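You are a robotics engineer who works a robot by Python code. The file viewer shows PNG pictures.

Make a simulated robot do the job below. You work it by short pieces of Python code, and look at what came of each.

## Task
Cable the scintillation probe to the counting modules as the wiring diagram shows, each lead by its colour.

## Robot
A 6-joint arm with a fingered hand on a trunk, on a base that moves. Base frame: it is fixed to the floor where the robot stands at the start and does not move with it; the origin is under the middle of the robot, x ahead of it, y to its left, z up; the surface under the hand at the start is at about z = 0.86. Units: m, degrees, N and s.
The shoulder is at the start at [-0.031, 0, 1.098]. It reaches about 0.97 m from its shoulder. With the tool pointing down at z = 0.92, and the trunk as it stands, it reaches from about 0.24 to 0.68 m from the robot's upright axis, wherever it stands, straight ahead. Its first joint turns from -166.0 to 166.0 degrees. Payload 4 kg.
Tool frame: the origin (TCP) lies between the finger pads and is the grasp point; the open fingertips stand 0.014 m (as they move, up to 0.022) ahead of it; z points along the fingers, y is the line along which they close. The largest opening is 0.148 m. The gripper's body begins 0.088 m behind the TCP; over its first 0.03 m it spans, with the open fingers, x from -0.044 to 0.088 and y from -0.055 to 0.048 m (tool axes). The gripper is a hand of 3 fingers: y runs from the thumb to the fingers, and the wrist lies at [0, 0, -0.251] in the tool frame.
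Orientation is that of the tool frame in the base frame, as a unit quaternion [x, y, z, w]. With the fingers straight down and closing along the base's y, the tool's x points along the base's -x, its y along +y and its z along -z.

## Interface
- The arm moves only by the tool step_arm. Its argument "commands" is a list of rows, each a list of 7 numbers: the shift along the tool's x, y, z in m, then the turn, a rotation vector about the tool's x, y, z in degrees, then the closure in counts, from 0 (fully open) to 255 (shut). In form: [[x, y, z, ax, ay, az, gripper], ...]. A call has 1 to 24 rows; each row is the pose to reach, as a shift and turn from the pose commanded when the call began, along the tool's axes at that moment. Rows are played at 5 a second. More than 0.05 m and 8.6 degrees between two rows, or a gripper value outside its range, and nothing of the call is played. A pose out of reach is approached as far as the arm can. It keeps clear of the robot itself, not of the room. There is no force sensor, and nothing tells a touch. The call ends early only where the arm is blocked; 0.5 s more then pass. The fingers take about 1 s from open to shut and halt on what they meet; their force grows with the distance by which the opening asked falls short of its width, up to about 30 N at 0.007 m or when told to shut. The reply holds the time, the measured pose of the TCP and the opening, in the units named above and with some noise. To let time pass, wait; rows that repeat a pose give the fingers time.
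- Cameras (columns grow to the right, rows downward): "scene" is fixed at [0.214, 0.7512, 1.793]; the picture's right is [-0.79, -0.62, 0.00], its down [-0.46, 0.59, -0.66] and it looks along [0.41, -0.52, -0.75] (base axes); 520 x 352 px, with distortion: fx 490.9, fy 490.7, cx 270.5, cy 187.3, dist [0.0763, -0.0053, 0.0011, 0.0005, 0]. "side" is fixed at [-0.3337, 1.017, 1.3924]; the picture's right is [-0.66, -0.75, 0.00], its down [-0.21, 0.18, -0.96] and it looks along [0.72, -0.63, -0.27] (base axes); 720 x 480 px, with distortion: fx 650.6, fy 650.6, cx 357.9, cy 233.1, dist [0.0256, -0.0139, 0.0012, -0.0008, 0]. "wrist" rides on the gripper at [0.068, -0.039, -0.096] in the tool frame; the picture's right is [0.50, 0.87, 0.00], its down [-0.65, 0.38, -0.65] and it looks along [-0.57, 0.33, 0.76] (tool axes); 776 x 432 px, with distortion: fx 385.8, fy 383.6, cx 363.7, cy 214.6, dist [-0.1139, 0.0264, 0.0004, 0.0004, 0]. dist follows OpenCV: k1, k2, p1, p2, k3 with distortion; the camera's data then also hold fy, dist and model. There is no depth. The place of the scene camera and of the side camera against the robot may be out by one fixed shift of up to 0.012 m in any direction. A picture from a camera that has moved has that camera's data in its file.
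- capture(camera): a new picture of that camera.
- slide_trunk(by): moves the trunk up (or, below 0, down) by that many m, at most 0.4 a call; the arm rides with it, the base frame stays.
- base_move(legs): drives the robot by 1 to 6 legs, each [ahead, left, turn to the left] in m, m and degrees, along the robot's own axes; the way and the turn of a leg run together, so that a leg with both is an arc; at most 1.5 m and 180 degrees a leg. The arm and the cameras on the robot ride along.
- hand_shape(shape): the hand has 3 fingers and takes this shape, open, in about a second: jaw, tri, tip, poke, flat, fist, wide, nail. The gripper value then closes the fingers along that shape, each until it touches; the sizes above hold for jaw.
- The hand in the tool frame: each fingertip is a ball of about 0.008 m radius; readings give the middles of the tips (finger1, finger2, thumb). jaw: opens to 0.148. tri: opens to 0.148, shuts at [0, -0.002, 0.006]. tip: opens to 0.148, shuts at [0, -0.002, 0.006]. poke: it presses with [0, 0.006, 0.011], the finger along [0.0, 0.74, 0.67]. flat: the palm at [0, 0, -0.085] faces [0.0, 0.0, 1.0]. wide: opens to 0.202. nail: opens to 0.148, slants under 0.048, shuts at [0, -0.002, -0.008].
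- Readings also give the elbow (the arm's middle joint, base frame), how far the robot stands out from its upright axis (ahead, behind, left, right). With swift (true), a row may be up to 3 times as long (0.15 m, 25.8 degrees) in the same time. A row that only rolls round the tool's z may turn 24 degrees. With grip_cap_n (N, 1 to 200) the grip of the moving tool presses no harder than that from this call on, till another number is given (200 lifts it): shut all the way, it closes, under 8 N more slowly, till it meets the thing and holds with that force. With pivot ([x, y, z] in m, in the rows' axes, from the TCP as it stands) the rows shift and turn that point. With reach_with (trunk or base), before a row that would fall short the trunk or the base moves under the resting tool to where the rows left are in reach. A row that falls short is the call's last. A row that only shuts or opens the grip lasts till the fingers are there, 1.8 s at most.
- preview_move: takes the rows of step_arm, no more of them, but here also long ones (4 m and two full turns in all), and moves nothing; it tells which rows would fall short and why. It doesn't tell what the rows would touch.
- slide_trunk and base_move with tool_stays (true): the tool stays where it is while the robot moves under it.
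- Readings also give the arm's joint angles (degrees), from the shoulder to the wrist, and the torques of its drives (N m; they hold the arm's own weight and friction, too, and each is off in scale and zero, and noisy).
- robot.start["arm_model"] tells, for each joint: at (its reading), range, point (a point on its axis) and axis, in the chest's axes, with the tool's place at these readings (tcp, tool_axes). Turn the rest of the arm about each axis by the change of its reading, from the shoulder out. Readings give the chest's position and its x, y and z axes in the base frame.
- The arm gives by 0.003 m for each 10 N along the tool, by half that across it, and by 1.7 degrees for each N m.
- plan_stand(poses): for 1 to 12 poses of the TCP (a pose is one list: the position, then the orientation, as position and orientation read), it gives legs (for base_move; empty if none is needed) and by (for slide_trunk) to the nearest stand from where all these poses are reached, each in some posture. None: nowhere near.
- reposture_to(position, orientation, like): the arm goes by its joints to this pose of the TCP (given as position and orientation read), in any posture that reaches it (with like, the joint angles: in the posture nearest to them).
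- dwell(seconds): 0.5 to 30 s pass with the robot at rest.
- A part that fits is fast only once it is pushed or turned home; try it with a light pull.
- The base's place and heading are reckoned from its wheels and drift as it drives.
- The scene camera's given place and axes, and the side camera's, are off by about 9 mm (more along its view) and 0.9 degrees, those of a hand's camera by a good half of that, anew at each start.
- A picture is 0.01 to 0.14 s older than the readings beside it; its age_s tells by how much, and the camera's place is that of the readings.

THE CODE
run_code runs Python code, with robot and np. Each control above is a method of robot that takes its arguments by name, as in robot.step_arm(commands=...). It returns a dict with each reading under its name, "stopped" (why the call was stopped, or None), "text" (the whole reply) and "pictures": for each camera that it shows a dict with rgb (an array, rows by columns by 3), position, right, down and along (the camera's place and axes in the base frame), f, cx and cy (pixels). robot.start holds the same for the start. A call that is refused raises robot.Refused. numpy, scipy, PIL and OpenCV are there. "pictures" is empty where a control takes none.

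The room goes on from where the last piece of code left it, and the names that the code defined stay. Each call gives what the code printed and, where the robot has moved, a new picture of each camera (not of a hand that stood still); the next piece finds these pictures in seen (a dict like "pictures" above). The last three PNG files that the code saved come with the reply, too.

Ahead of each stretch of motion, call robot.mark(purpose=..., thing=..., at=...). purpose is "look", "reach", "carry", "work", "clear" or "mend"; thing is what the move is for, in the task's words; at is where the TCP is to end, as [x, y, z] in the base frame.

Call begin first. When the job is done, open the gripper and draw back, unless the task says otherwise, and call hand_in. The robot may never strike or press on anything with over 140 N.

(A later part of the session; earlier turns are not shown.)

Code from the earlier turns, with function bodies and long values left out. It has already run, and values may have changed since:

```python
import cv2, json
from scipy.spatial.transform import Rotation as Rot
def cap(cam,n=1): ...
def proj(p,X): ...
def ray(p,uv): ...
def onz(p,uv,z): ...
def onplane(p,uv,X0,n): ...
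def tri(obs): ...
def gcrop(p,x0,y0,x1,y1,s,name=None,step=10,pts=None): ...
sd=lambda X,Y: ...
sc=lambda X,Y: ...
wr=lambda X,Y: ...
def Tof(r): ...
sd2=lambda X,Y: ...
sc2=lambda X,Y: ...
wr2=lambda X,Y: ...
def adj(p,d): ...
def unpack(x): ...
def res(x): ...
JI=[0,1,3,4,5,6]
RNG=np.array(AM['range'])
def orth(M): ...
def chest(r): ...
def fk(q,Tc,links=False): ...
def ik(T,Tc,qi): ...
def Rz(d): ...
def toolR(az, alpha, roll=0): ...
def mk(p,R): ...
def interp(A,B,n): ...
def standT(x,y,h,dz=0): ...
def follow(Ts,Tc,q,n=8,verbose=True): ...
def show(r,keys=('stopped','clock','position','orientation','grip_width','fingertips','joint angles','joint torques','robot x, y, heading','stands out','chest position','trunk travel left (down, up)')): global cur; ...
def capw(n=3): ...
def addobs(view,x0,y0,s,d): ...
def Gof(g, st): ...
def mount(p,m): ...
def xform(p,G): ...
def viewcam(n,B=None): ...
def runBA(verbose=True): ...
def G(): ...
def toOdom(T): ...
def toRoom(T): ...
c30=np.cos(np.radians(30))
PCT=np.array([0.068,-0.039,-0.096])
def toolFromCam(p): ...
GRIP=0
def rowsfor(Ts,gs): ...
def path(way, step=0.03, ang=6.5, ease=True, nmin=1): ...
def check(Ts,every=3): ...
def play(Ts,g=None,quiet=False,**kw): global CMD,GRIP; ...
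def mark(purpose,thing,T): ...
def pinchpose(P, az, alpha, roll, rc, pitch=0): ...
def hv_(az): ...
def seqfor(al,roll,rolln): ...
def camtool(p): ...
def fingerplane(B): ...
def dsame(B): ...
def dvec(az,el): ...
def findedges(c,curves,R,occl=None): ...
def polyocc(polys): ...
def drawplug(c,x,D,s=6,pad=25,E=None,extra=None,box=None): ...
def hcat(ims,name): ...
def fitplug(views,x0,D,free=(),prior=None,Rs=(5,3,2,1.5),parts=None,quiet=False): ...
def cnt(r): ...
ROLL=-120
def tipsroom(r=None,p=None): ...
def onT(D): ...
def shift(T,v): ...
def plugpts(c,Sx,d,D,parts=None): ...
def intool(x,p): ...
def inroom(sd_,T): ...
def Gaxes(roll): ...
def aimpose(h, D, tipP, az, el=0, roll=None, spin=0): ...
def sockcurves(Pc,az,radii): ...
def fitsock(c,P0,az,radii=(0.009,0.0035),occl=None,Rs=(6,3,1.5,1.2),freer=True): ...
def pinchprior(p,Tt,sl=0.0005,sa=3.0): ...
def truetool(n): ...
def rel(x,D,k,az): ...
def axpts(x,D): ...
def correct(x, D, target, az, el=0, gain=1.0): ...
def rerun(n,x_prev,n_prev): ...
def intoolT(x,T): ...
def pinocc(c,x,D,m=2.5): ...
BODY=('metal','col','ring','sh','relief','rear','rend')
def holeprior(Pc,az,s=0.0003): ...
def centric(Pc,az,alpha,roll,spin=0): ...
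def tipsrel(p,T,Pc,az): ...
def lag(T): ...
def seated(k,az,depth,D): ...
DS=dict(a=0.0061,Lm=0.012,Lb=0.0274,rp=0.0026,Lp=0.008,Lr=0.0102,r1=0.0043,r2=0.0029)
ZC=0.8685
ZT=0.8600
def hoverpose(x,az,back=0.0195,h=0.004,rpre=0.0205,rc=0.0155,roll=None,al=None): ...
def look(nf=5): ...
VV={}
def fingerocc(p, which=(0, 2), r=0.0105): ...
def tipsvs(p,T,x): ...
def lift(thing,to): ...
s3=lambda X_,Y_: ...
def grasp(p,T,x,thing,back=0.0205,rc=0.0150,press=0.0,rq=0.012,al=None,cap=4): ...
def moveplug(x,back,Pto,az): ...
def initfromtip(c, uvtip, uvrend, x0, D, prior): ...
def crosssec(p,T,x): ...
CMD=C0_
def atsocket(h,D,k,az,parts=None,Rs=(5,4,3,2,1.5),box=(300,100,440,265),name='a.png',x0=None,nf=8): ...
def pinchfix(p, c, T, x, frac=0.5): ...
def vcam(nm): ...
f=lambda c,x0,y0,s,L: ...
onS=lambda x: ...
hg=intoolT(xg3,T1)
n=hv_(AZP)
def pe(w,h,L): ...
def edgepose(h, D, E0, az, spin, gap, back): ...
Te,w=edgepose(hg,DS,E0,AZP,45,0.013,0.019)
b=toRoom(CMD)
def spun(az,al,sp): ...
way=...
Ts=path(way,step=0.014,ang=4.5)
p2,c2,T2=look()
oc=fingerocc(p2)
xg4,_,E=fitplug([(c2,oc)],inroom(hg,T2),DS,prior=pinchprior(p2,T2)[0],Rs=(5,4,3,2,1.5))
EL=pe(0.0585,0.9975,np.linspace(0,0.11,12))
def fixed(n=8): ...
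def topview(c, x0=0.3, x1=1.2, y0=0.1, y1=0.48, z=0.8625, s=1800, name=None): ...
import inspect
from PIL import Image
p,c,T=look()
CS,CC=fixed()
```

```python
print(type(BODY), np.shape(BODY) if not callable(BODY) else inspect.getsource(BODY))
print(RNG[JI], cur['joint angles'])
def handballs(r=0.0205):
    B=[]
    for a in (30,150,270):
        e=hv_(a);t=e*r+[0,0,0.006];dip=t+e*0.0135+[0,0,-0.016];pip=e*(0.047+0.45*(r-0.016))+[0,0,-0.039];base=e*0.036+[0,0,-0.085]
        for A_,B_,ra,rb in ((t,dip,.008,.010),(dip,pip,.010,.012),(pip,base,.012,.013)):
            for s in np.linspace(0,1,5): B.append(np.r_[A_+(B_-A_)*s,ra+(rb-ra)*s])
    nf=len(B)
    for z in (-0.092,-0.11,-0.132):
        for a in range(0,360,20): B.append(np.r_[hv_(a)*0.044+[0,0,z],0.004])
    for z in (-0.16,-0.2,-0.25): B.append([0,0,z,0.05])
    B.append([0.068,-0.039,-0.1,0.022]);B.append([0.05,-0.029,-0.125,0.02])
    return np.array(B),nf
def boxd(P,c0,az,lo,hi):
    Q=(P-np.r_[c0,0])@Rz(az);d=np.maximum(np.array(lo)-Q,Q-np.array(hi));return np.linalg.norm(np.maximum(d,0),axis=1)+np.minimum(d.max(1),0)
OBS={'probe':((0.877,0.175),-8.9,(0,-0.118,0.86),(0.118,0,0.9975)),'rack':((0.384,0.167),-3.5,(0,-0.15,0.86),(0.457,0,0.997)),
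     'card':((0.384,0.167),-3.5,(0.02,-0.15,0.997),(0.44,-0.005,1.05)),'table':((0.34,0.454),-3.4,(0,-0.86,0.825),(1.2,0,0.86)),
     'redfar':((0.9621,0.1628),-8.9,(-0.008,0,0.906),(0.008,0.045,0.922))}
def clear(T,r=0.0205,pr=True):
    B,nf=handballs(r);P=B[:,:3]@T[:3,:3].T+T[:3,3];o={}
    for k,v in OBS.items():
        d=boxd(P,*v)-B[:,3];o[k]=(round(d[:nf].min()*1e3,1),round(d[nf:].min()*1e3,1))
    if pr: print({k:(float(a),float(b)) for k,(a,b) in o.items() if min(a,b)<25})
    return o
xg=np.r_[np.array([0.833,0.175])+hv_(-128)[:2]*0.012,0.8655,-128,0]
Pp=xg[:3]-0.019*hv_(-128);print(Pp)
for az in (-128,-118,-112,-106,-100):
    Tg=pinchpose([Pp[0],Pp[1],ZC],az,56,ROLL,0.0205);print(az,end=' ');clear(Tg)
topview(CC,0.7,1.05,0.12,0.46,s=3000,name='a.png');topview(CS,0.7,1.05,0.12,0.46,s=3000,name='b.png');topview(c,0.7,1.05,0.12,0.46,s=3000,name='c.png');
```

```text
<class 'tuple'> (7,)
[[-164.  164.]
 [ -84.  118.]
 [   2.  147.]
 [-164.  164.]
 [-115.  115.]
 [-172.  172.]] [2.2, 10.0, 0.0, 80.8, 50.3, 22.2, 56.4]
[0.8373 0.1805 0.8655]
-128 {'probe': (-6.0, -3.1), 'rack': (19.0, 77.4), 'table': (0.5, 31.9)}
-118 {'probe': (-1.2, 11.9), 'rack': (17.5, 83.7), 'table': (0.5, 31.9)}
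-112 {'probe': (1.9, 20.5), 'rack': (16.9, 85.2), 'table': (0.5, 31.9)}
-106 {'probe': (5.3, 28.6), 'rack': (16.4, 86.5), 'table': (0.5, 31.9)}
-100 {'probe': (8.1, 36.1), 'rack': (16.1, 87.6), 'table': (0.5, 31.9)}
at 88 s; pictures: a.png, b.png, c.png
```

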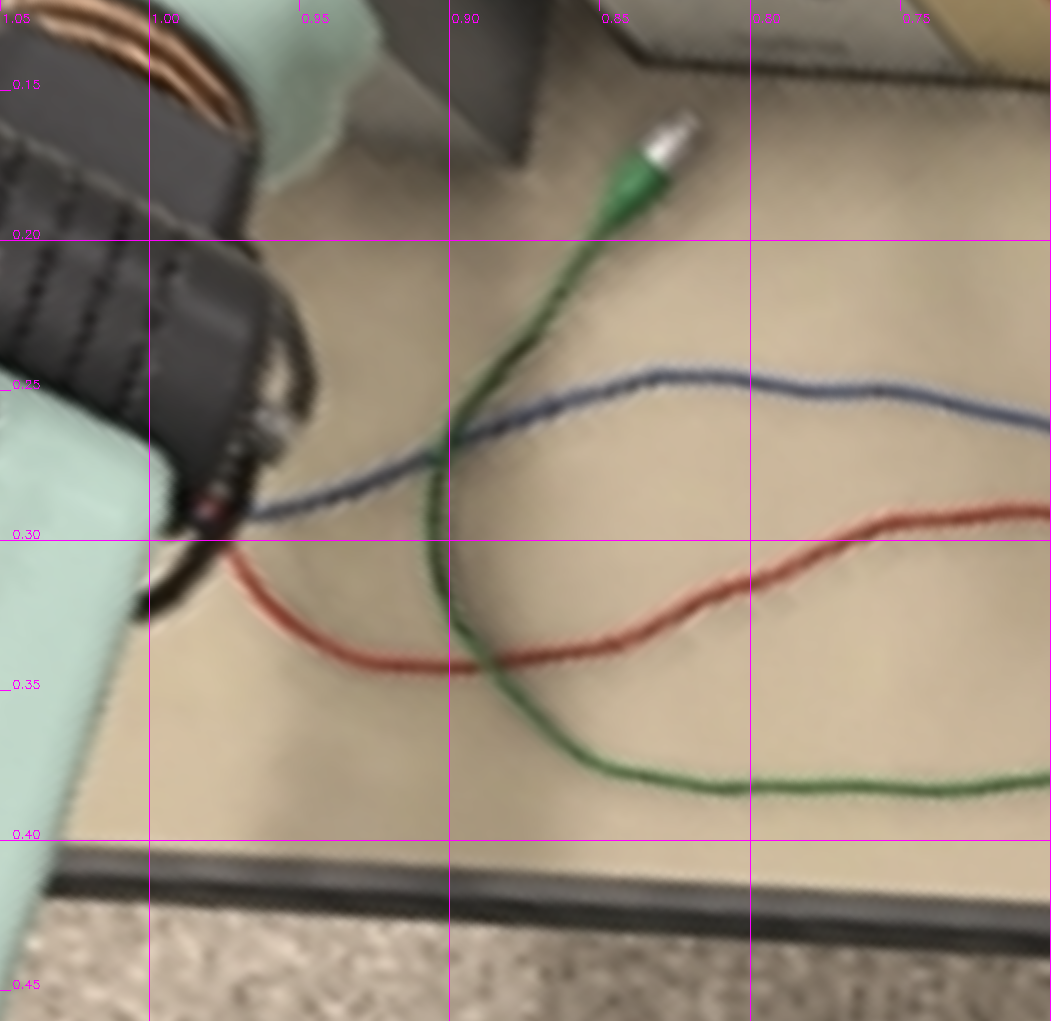

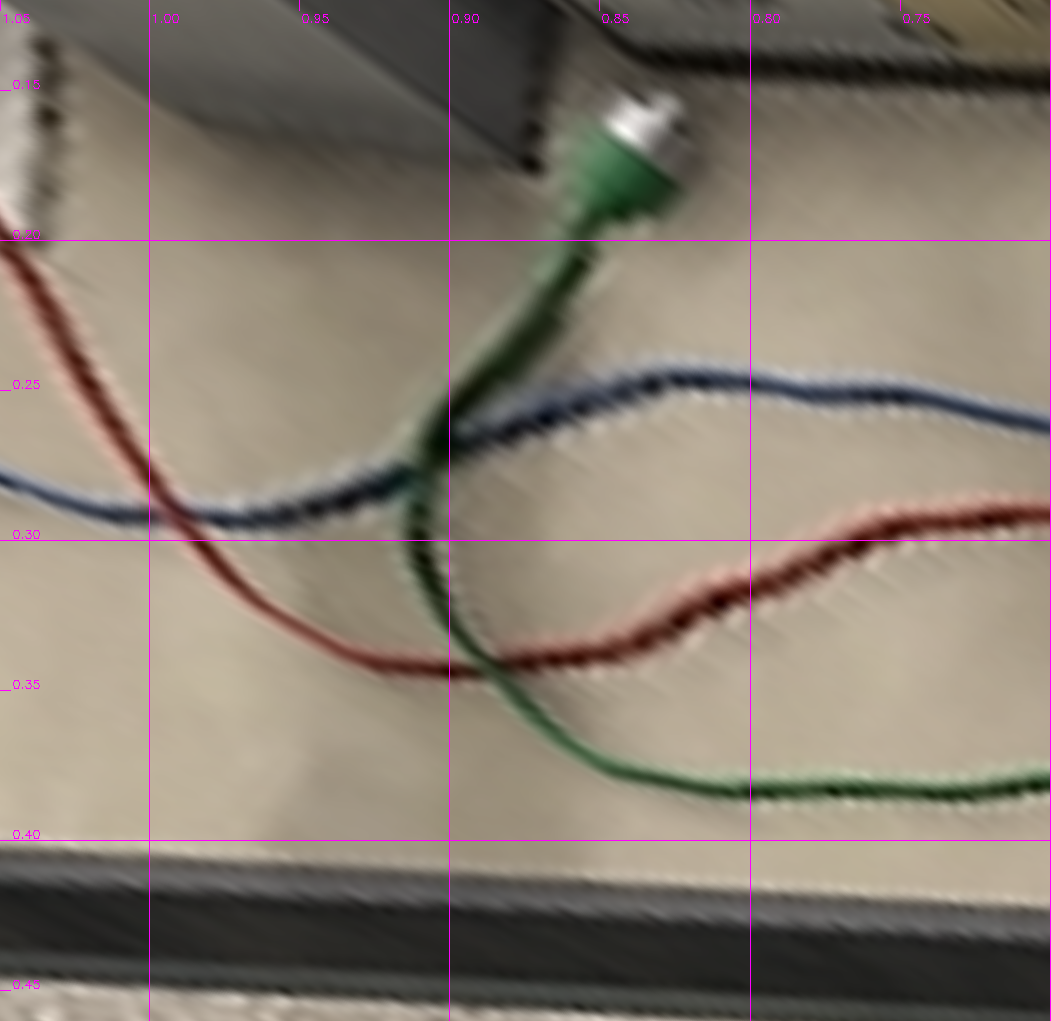

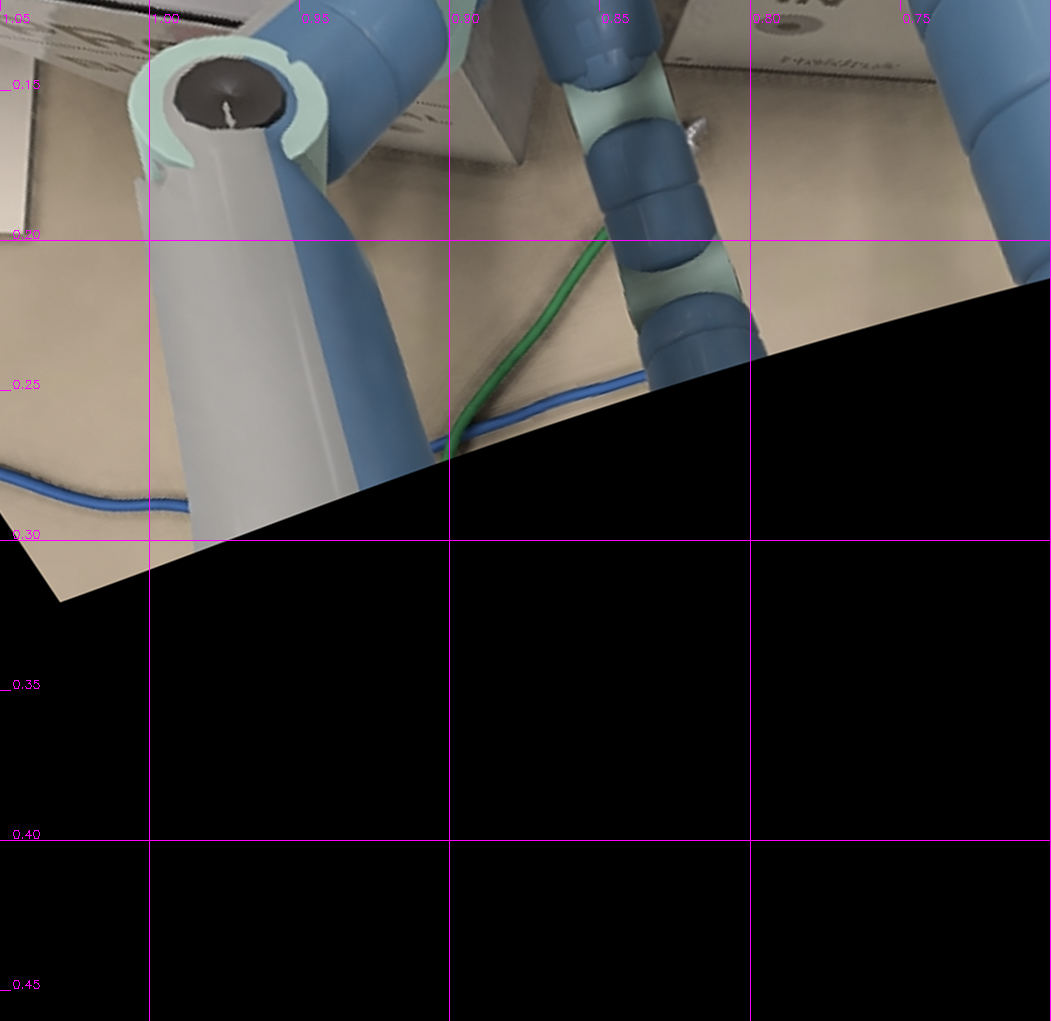

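```python
AZG=-106
Pp=np.array([0.8368,0.1805,ZC+0.016])-0.004*hv_(AZG)
Th=pinchpose(Pp,AZG,56,ROLL,0.0215)
W1=mk([0.846,0.212,1.003],spun(-100,56,32));W2=mk([0.838,0.212,0.94],spun(-104,56,8))
Ts=path([W1,W2,Th],step=0.03,ang=7)
gs=np.linspace(GRIP,cnt(0.0215),len(Ts))
for T_,g in zip(Ts,np.linspace(0.0125,0.0215,len(Ts))): print(np.round(toRoom(T_)[:3,3],3),end=' ');clear(toRoom(T_),g)
check(Ts,2)
```

```text
[0.856 0.173 1.013] {'probe': (9.8, 100.4), 'rack': (23.8, 111.7)}
[0.85  0.195 1.007] {'probe': (14.9, 117.0)}
[0.846 0.211 0.998] {}
[0.843 0.212 0.982] {}
[0.841 0.212 0.966] {}
[0.839 0.212 0.95 ] {}
[0.838 0.206 0.931] {}
[0.838 0.191 0.908] {'probe': (14.0, 40.7)}
[0.838 0.183 0.897] {'probe': (7.3, 32.2), 'rack': (19.4, 90.1), 'table': (16.5, 48.3)}
0 [0.8555 0.1734 1.0129] [ 2.  8. 85. 52. 20. 51.] 0.0 
2 [0.8455 0.2112 0.9981] [ 1.  2. 95. 52. 13. 38.] 0.0 
4 [0.8413 0.212  0.966 ] [ -3.   4.  97. -14.   9.  96.] 0.0 
6 [0.8379 0.2058 0.9308] [ -7.   7.  96. -64.  15. 138.] 0.0 
8 [0.8376 0.1833 0.8968] [ -9.  13.  93. -75.  21. 146.] 0.0
at 88 s; pictures: none, as the robot has not moved
```

```python
W1=mk([0.846,0.214,1.003],spun(-100,48,32));W2=mk([0.838,0.212,0.94],spun(-104,47,8))
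Ts=path([W1,W2,Th],step=0.025,ang=6)
rs=np.linspace(0.0125,0.0215,len(Ts))
mins=[min(min(v) for v in clear(toRoom(T_),g,False).values()) for T_,g in zip(Ts,rs)];print(np.array(mins))
check(Ts,2)
assert min(mins)>5
mark('mend','green lead plug',Th)
r=play(Ts,[cnt(x) for x in rs])
p,c,T=look(6);oc=fingerocc(p)
x,_,E=fitplug([(c,oc)],xg,DS,prior=onS,Rs=(9,6,4,3,2,1.5))
hcat([drawplug(c,x,DS,6,pad=60)],'a.png');Image.fromarray(c['rgb']).save('w.png')
```

```text
[ 9.9 13.3 29.3 31.8 31.9 32.2 32.2 25.1 13.5  7.3]
0 [0.8558 0.1725 1.0132] [ 3.  9. 83. 50. 23. 54.] 0.0 
2 [0.8464 0.2113 1.0017] [ 4.  4. 88. 44. 26. 48.] 0.0 
4 [0.8423 0.2131 0.9742] [-0.  5. 89. 16. 22. 67.] 0.0 
6 [0.8387 0.2118 0.9449] [ -5.   7.  89. -16.  23.  92.] 0.0 
8 [0.8377 0.1899 0.9067] [ -9.  12.  92. -63.  20. 134.] 0.0 
9 [0.8376 0.1833 0.8968] [ -9.  13.  93. -75.  21. 146.] 0.0 
stopped None
clock 90.1
grip_width 0.0268
fingertips [[0.0193, 0.0108, 0.0064], [-0.018, 0.0106, 0.0061], [-0.0003, -0.0222, 0.0064]]
joint angles [-9.4, 13.4, 0.0, 92.2, -73.8, 21.5, 144.6]
joint torques [-1.48, -21.54, 1.04, -6.34, -0.25, -0.06, 0.0]
chest position [0.8354, 0.8989, 0.8682]
TCP room [0.8376 0.1838 0.8971] err mm(room axes) [-0.0183  0.4581  0.3327] deg [-0.1062 -0.1906  0.2837]
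fit [0.8245 0.1655 0.8653] [-125.25   -0.23] {} n 54 med 0.33 sd [0.17 0.1  0.18] [0.2  0.18]
at 90 s; pictures: scene, wrist, side, a.png, w.png
```

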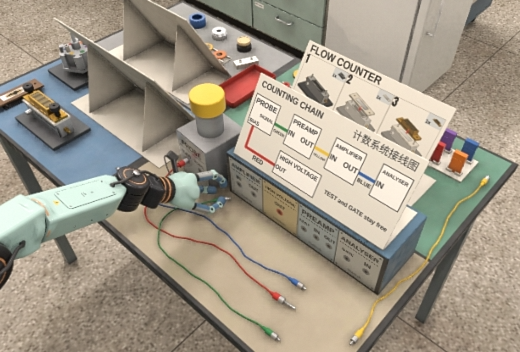

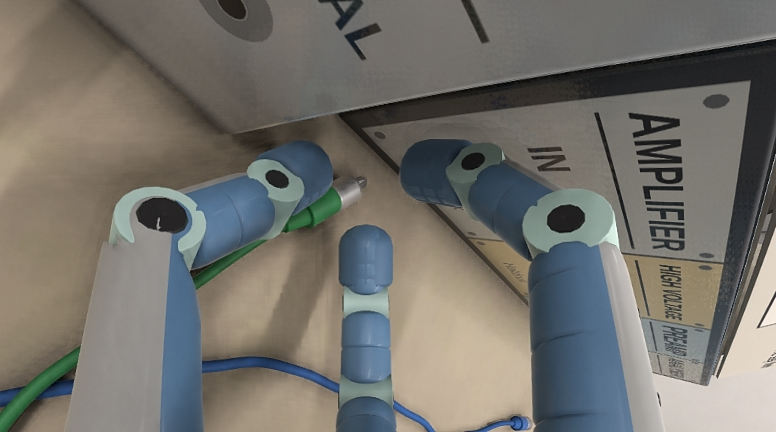

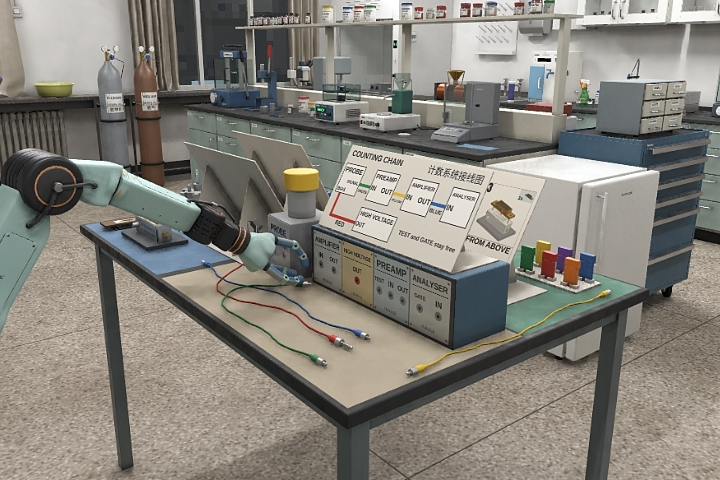

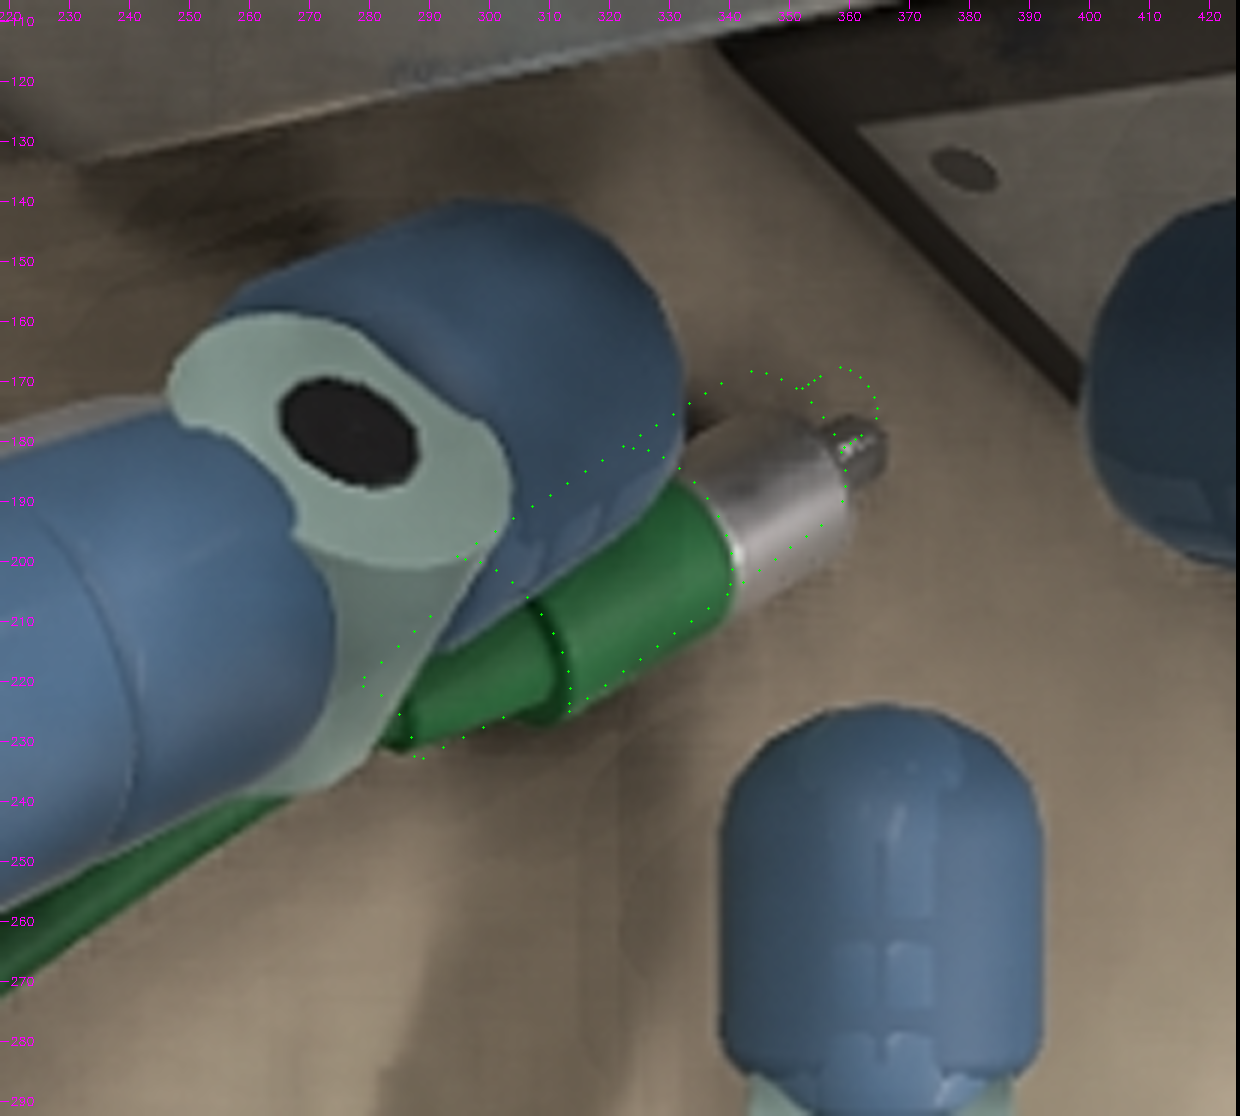

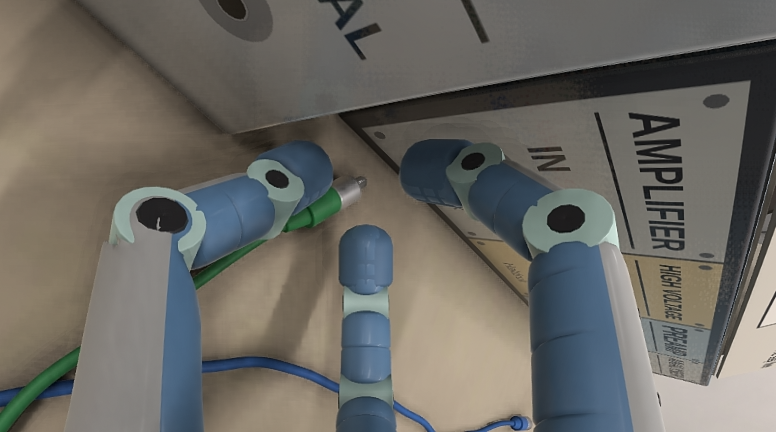

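```python
x0=initfromtip(c,(362.5,180.5),(284,224.5),x,DS,onS);print(x0)
x,_,E=fitplug([(c,oc)],x0,DS,prior=onS,Rs=(3,2,1.5))
hcat([drawplug(c,x,DS,6,pad=40)],'a.png');tipsvs(p,T,x)
print(onz(c,(234,133),ZT))
```

```text
[   0.8217    0.1666    0.8655 -130.7838   -0.049 ]
fit [0.8222 0.1671 0.8652] [-130.89   -0.37] {} n 75 med 0.12 sd [0.16 0.09 0.18] [0.13 0.16]
pinch along -25.6 lat 1.2 height over contact 15.7 (each [16.1 15.2]) spread 37.3
[0.8756 0.1737 0.86  ]
at 90 s; pictures: a.png
```

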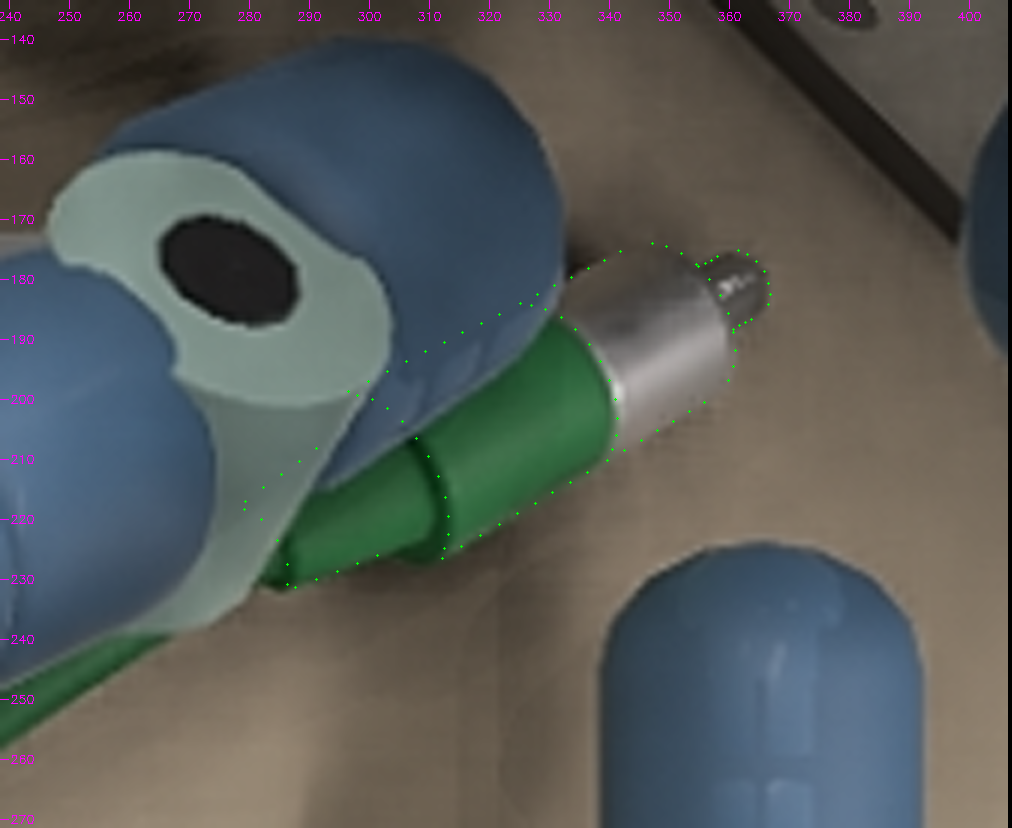

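```python
Pp=x[:3]-0.0185*dvec(x[3],0);print(Pp)
for az in (-118,-115,-112,-109):
    Tg=pinchpose(np.r_[Pp[:2],ZC]-0.0018*hv_(az),az,56,ROLL,0.0215);print(az,end=' ');clear(Tg,0.0215)
tp=np.array(p['tips'])@T[:3,:3].T+T[:3,3];print(tp, toRoom(CMD)[:3,3],T[:3,3])
im=topview(c,0.76,0.93,0.15,0.30,s=6000,name='a.png')
```

```text
[0.8343 0.1811 0.8652]
-118 {'probe': (1.1, 13.5), 'rack': (18.8, 83.1), 'table': (0.5, 32.3)}
-115 {'probe': (2.7, 17.9), 'rack': (18.5, 85.0), 'table': (0.5, 32.3)}
-112 {'probe': (4.4, 22.1), 'rack': (18.2, 86.6), 'table': (0.5, 32.3)}
-109 {'probe': (6.1, 26.2), 'rack': (17.9, 87.4), 'table': (0.5, 32.3)}
[[0.8345 0.168  0.9114]
 [0.822  0.1907 0.8846]
 [0.8578 0.1807 0.8837]] [0.8376 0.1833 0.8968] [0.8392 0.185  0.8966]
at 90 s; pictures: a.png
```

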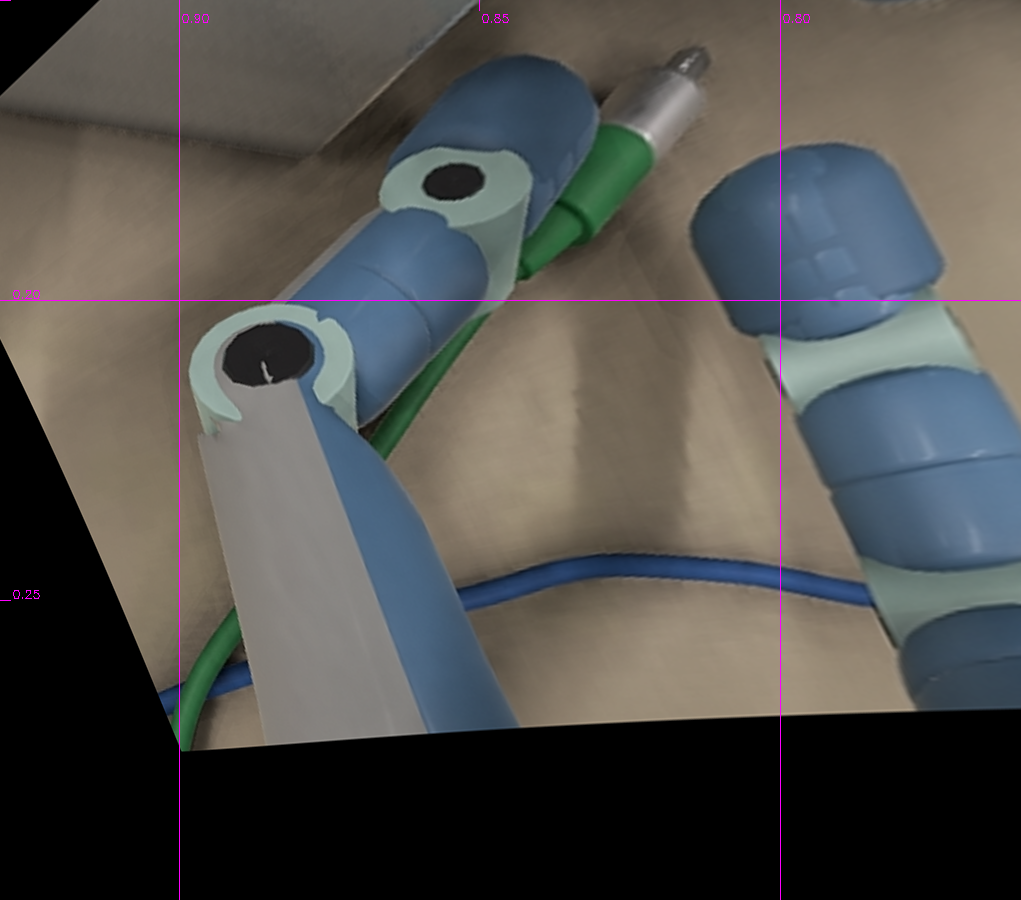

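```python
L=[]
for i in range(12):
    r=robot.capture(camera='wrist');q=r['pictures']['wrist'];Tq=toRoom(toolFromCam(q));L.append(np.r_[Tq[:3,3]*1000,np.degrees(Rot.from_matrix(toRoom(CMD)[:3,:3].T@Tq[:3,:3]).as_rotvec())])
L=np.array(L);print(np.round(L,2));print(r.keys());print(r['text'][:600])
```

```text
[[839.19 185.   896.63  -0.05  -0.05   0.27]
 [839.19 185.   896.63  -0.05  -0.05   0.27]
 [839.19 185.   896.63  -0.05  -0.05   0.27]
 [839.19 185.   896.63  -0.05  -0.05   0.27]
 [839.19 185.   896.63  -0.05  -0.05   0.27]
 [839.19 185.   896.63  -0.05  -0.05   0.27]
 [839.19 185.   896.63  -0.05  -0.05   0.27]
 [839.19 185.   896.63  -0.05  -0.05   0.27]
 [839.19 185.   896.63  -0.05  -0.05   0.27]
 [839.19 185.   896.63  -0.05  -0.05   0.27]
 [839.19 185.   896.63  -0.05  -0.05   0.27]
 [839.19 185.   896.63  -0.05  -0.05   0.27]]
dict_keys(['stopped', 'text', 'taken', 'pictures'])
taken
at 90 s; pictures: none, as the robot has not moved
```

```python
for k,v in list(VV.items())[-22:]:
    q=v['p'];D_=np.linalg.inv(q['T'])@toolFromCam(q);print(k,np.round(D_[:3,3]*1000,2),np.round(np.degrees(Rot.from_matrix(D_[:3,:3]).as_rotvec()),2),'room',np.round((toolFromCam(q)[:3,3]-q['T'][:3,3])*1000,2))
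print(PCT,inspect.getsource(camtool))
print(toRoom(fk(np.array(cur['joint angles']),chest(cur)))[:3,3])
```

```text
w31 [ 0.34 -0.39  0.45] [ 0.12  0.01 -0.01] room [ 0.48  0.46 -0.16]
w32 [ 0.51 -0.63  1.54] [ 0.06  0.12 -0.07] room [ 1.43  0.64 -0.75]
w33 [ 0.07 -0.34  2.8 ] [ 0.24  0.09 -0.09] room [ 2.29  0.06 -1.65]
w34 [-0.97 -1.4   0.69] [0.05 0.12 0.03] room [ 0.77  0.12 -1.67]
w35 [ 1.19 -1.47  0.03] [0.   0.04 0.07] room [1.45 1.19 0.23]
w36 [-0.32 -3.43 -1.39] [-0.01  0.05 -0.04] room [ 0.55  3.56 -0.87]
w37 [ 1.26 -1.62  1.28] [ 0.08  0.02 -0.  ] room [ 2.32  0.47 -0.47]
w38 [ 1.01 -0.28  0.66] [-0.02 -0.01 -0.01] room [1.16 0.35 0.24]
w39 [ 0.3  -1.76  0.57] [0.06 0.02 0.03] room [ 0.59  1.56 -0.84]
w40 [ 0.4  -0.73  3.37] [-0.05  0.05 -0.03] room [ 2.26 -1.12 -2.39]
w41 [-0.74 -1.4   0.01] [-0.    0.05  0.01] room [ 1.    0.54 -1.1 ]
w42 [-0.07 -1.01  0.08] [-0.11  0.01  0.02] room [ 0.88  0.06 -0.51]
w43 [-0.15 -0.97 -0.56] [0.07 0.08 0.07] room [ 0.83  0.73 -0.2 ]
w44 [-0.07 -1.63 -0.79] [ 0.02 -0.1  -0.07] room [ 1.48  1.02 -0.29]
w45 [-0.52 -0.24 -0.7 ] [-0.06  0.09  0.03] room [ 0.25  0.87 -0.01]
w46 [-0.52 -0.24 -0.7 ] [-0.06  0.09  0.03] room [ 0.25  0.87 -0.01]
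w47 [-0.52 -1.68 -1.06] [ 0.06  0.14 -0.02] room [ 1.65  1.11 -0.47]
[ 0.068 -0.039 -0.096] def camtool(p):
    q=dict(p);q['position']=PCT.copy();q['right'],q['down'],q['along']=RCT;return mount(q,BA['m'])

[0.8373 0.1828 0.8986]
at 90 s; pictures: none, as the robot has not moved
```

```python
def LO(): return [1,2] if ROLL==-120 else [0,1]
def pinchT(p,rc=0.0155):
    # the middle of the pinch in the tool frame once the tips stand at radius rc
    tp=np.array(p['tips'])[LO()];rn=np.linalg.norm(tp[0]-tp[1])/2/c30;mid=tp.mean(0);e=np.r_[mid[:2]/np.linalg.norm(mid[:2]),0]
    return mid-0.5*(rn-rc)*e
def ascmd(Tg,T):
    # commanded pose (room) that brings the hand, now seen at T, to Tg
    C=toRoom(CMD);return mk(Tg[:3,3]+C[:3,3]-T[:3,3],Tg[:3,:3]@T[:3,:3].T@C[:3,:3])
def grasp2(p,T,x,thing,az=None,back=0.0185,al=56,rq=0.012,cap=4,purpose='reach',rc=0.0155):
    az=x[3] if az is None else az;R=toolR(az,al,ROLL);tgt=x[:3]-back*dvec(x[3],0);tgt[2]=ZC
    Tg=ascmd(mk(tgt-R@pinchT(p,rc),R),T);C=toRoom(CMD);print('move',(Tg[:3,3]-C[:3,3])*1000);clear(Tg,0.0205)
    h=C[2,3]-Tg[2,3];pre=[shift(Tg,[0,0,max(h*0.7,0.004)])] if h>0.009 else []
    if pre: pre=[interp(C,pre[0],3)[1],shift(Tg,[0,0,h*0.45])]
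    Ts=pre+[shift(Tg,[0,0,z]) for z in (0.003,0.0008,0,0,0)]
    mark(purpose,thing,Tg);play([toOdom(t) for t in Ts],[GRIP]*(len(Ts)-2)+[cnt(rq)]*2,grip_cap_n=cap)
grasp2(p,T,x,'green lead plug',az=-113)
xt=x.copy()
p,c,T=look(6);oc=fingerocc(p)
Image.fromarray(gcrop(c,240,120,440,280,6)).save('a.png')
```

```text
move [ -4.8654  -3.007  -18.1539]
{'probe': (4.6, 19.2), 'rack': (17.2, 84.2), 'table': (-1.3, 30.1)}
stopped None
clock 92.1
grip_width 0.0133
fingertips [[0.0101, 0.0059, 0.005], [-0.0118, 0.0077, 0.0053], [0.0005, -0.0155, 0.0058]]
joint angles [-11.2, 16.8, 0.0, 90.2, -77.8, 28.3, 152.9]
joint torques [-1.63, -20.86, 0.94, -6.15, -0.23, 0.01, -0.06]
chest position [0.8354, 0.8989, 0.8682]
TCP room [0.8331 0.178  0.8784] err mm(room axes) [ 0.3429 -2.3755 -0.2134] deg [0.1221 0.1094 0.2031]
at 93 s; pictures: scene, wrist, side, a.png
```

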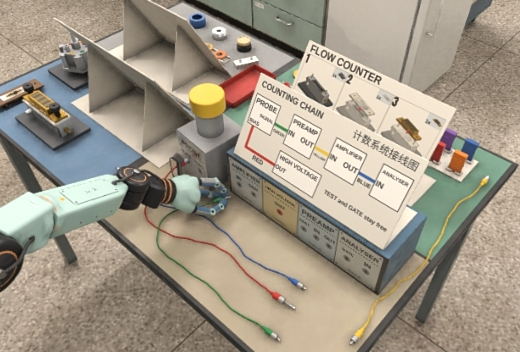

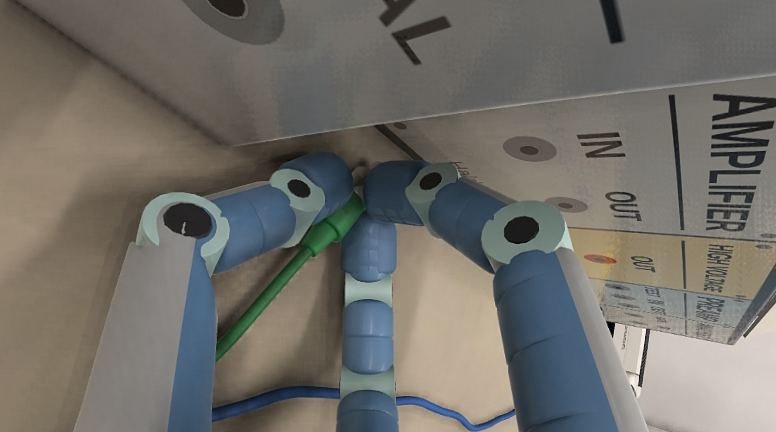

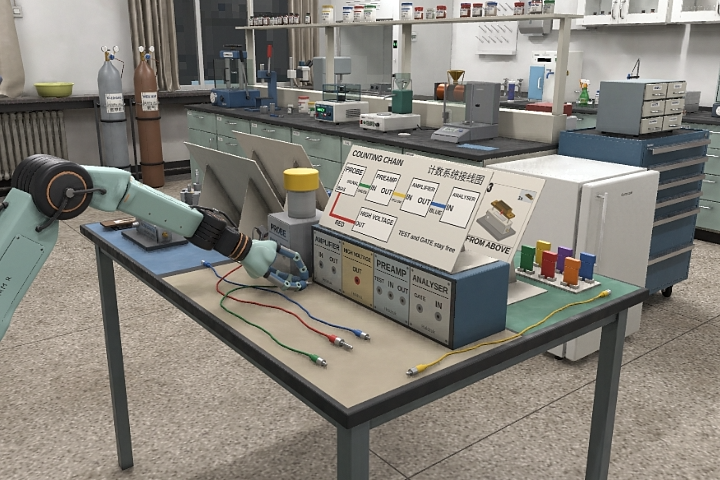

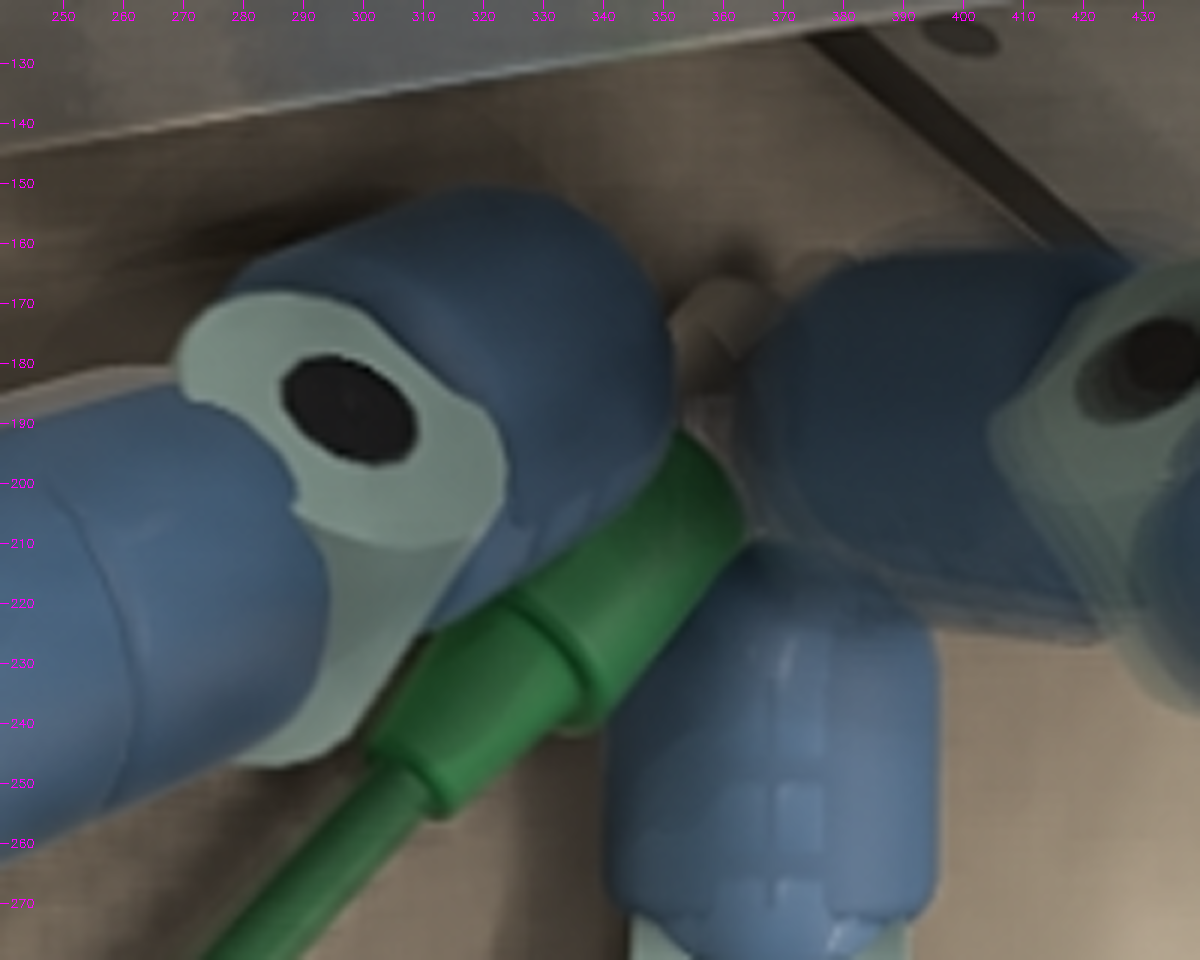

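```python
p,c,T=look(6);oc=fingerocc(p)
pr=pinchprior(p,T,sl=0.001,sa=8)[0]
x0=initfromtip(c,(372,168),(308,249),xt,DS,onS);print(x0)
p2=dict(p);p2['tips']=p['tips'].copy();p2['tips'][0,:2]*=0.6;oc=fingerocc(p2)
x,_,E=fitplug([(c,oc)],x0,DS,prior=onS,Rs=(4,3,2,1.5),parts=('col','ring','rear','relief','rend'))
hcat([drawplug(c,x,DS,6,pad=40)],'a.png');tipsvs(p,T,x);crosssec(p,T,x);print(T[:3,3],toRoom(CMD)[:3,3])
```

```text
[   0.8246    0.1632    0.8653 -118.7169   -0.1723]
fit [0.824  0.1638 0.8656] [-120.11   -0.08] {} n 40 med 0.25 sd [0.22 0.11 0.19] [0.34 0.2 ]
pinch along -17.3 lat 1.6 height over contact 1.6 (each [2.2 1.1]) spread 26.3
f1 along -7.4 left 2.3 up 20.2 radial 20.3 ang 84
f2 along -15.6 left -11.4 up 5.0 radial 12.5 ang 156
th along -19.1 left 14.6 up 4.0 radial 15.2 ang 15
[0.8339 0.179  0.8789] [0.8328 0.1803 0.8786]
at 93 s; pictures: a.png
```

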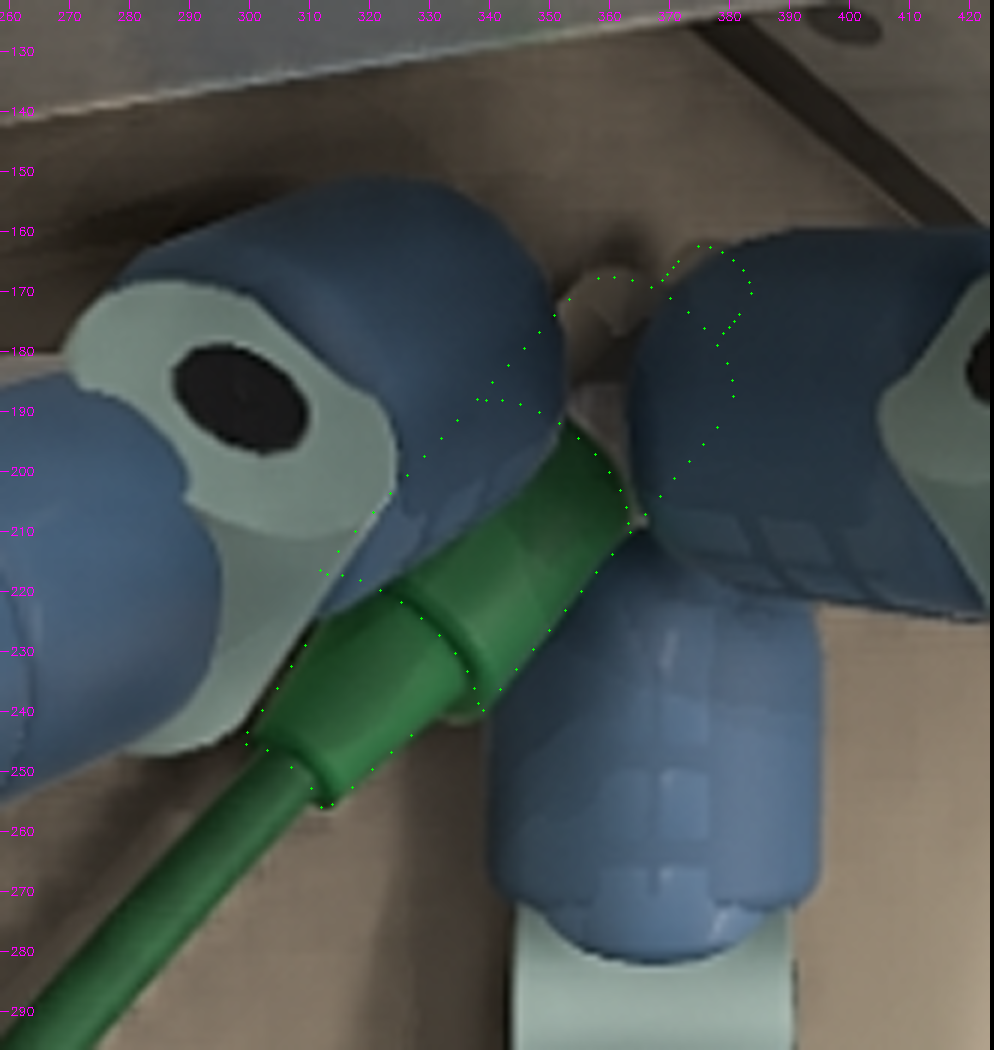

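```python
C=toRoom(CMD);Pm=T[:3,:3]@pinchT(p)+T[:3,3];print(Pm)
def about(T_,P,R,to): return mk(np.array(to)-R@P,R)@T_
Pb=np.array([0.8525,0.2495,ZC+0.0085])
Tg=ascmd(about(T,Pm,Rz(-6),Pb),T);clear(Tg,0.015)
dn=shift(C,[0,0,-0.0018]);up=shift(C,[0.0012,0.003,0.0066])
Ts=[dn,dn,shift(C,[0,0,0.002]),up]+[interp(up,Tg,20)[i] for i in (1,5,10,15,18,19)]
print([min(min(v[0:2]) for k,v in clear(t,0.015,False).items() if k!='table') for t in Ts])
mark('carry','green lead plug',Tg)
r=play([toOdom(t) for t in Ts])
h0=intoolT(x,T)
p,c,T=look(6);oc=fingerocc(p)
x,_,E=fitplug([(c,oc)],inroom(h0,T),DS,prior=pinchprior(p,T,sa=5)[0],Rs=(6,4,3,2,1.5))
hcat([drawplug(c,x,DS,6,pad=50)],'a.png');tipsvs(p,T,x);crosssec(p,T,x)
```

```text
[0.8342 0.1781 0.87  ]
{'table': (8.0, 37.1)}
[np.float64(7.7), np.float64(7.7), np.float64(7.7), np.float64(9.6), np.float64(13.7), np.float64(23.9), np.float64(37.2), np.float64(51.2), np.float64(60.3), np.float64(63.0)]
stopped None
clock 95.3
grip_width 0.0079
fingertips [[0.0087, 0.005, 0.0056], [-0.0099, 0.0059, 0.0065], [0.0, -0.0118, 0.0054]]
joint angles [-17.5, 9.2, 0.0, 101.7, -81.6, 38.3, 163.9]
joint torques [-2.08, -19.34, 0.94, -5.94, -0.41, 0.12, -0.04]
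chest position [0.8355, 0.8988, 0.8682]
TCP room [0.8516 0.2515 0.8862] err mm(room axes) [ 0.4411 -0.2391  0.593 ] deg [ 0.3576 -0.1208  0.1216]
fit [0.8425 0.2355 0.8735] [-121.62    2.6 ] {} n 20 med 0.17 sd [0.7  0.86 1.36] [2.43 3.62]
pinch along -16.3 lat 0.2 height over contact 8.0 (each [7.8 8.1]) spread 20.3
f1 along -7.0 left 0.6 up 16.5 radial 16.5 ang 88
f2 along -15.1 left -9.9 up 3.4 radial 10.5 ang 161
th along -17.2 left 10.3 up 3.9 radial 11.0 ang 21
at 96 s; pictures: scene, wrist, side, a.png
```

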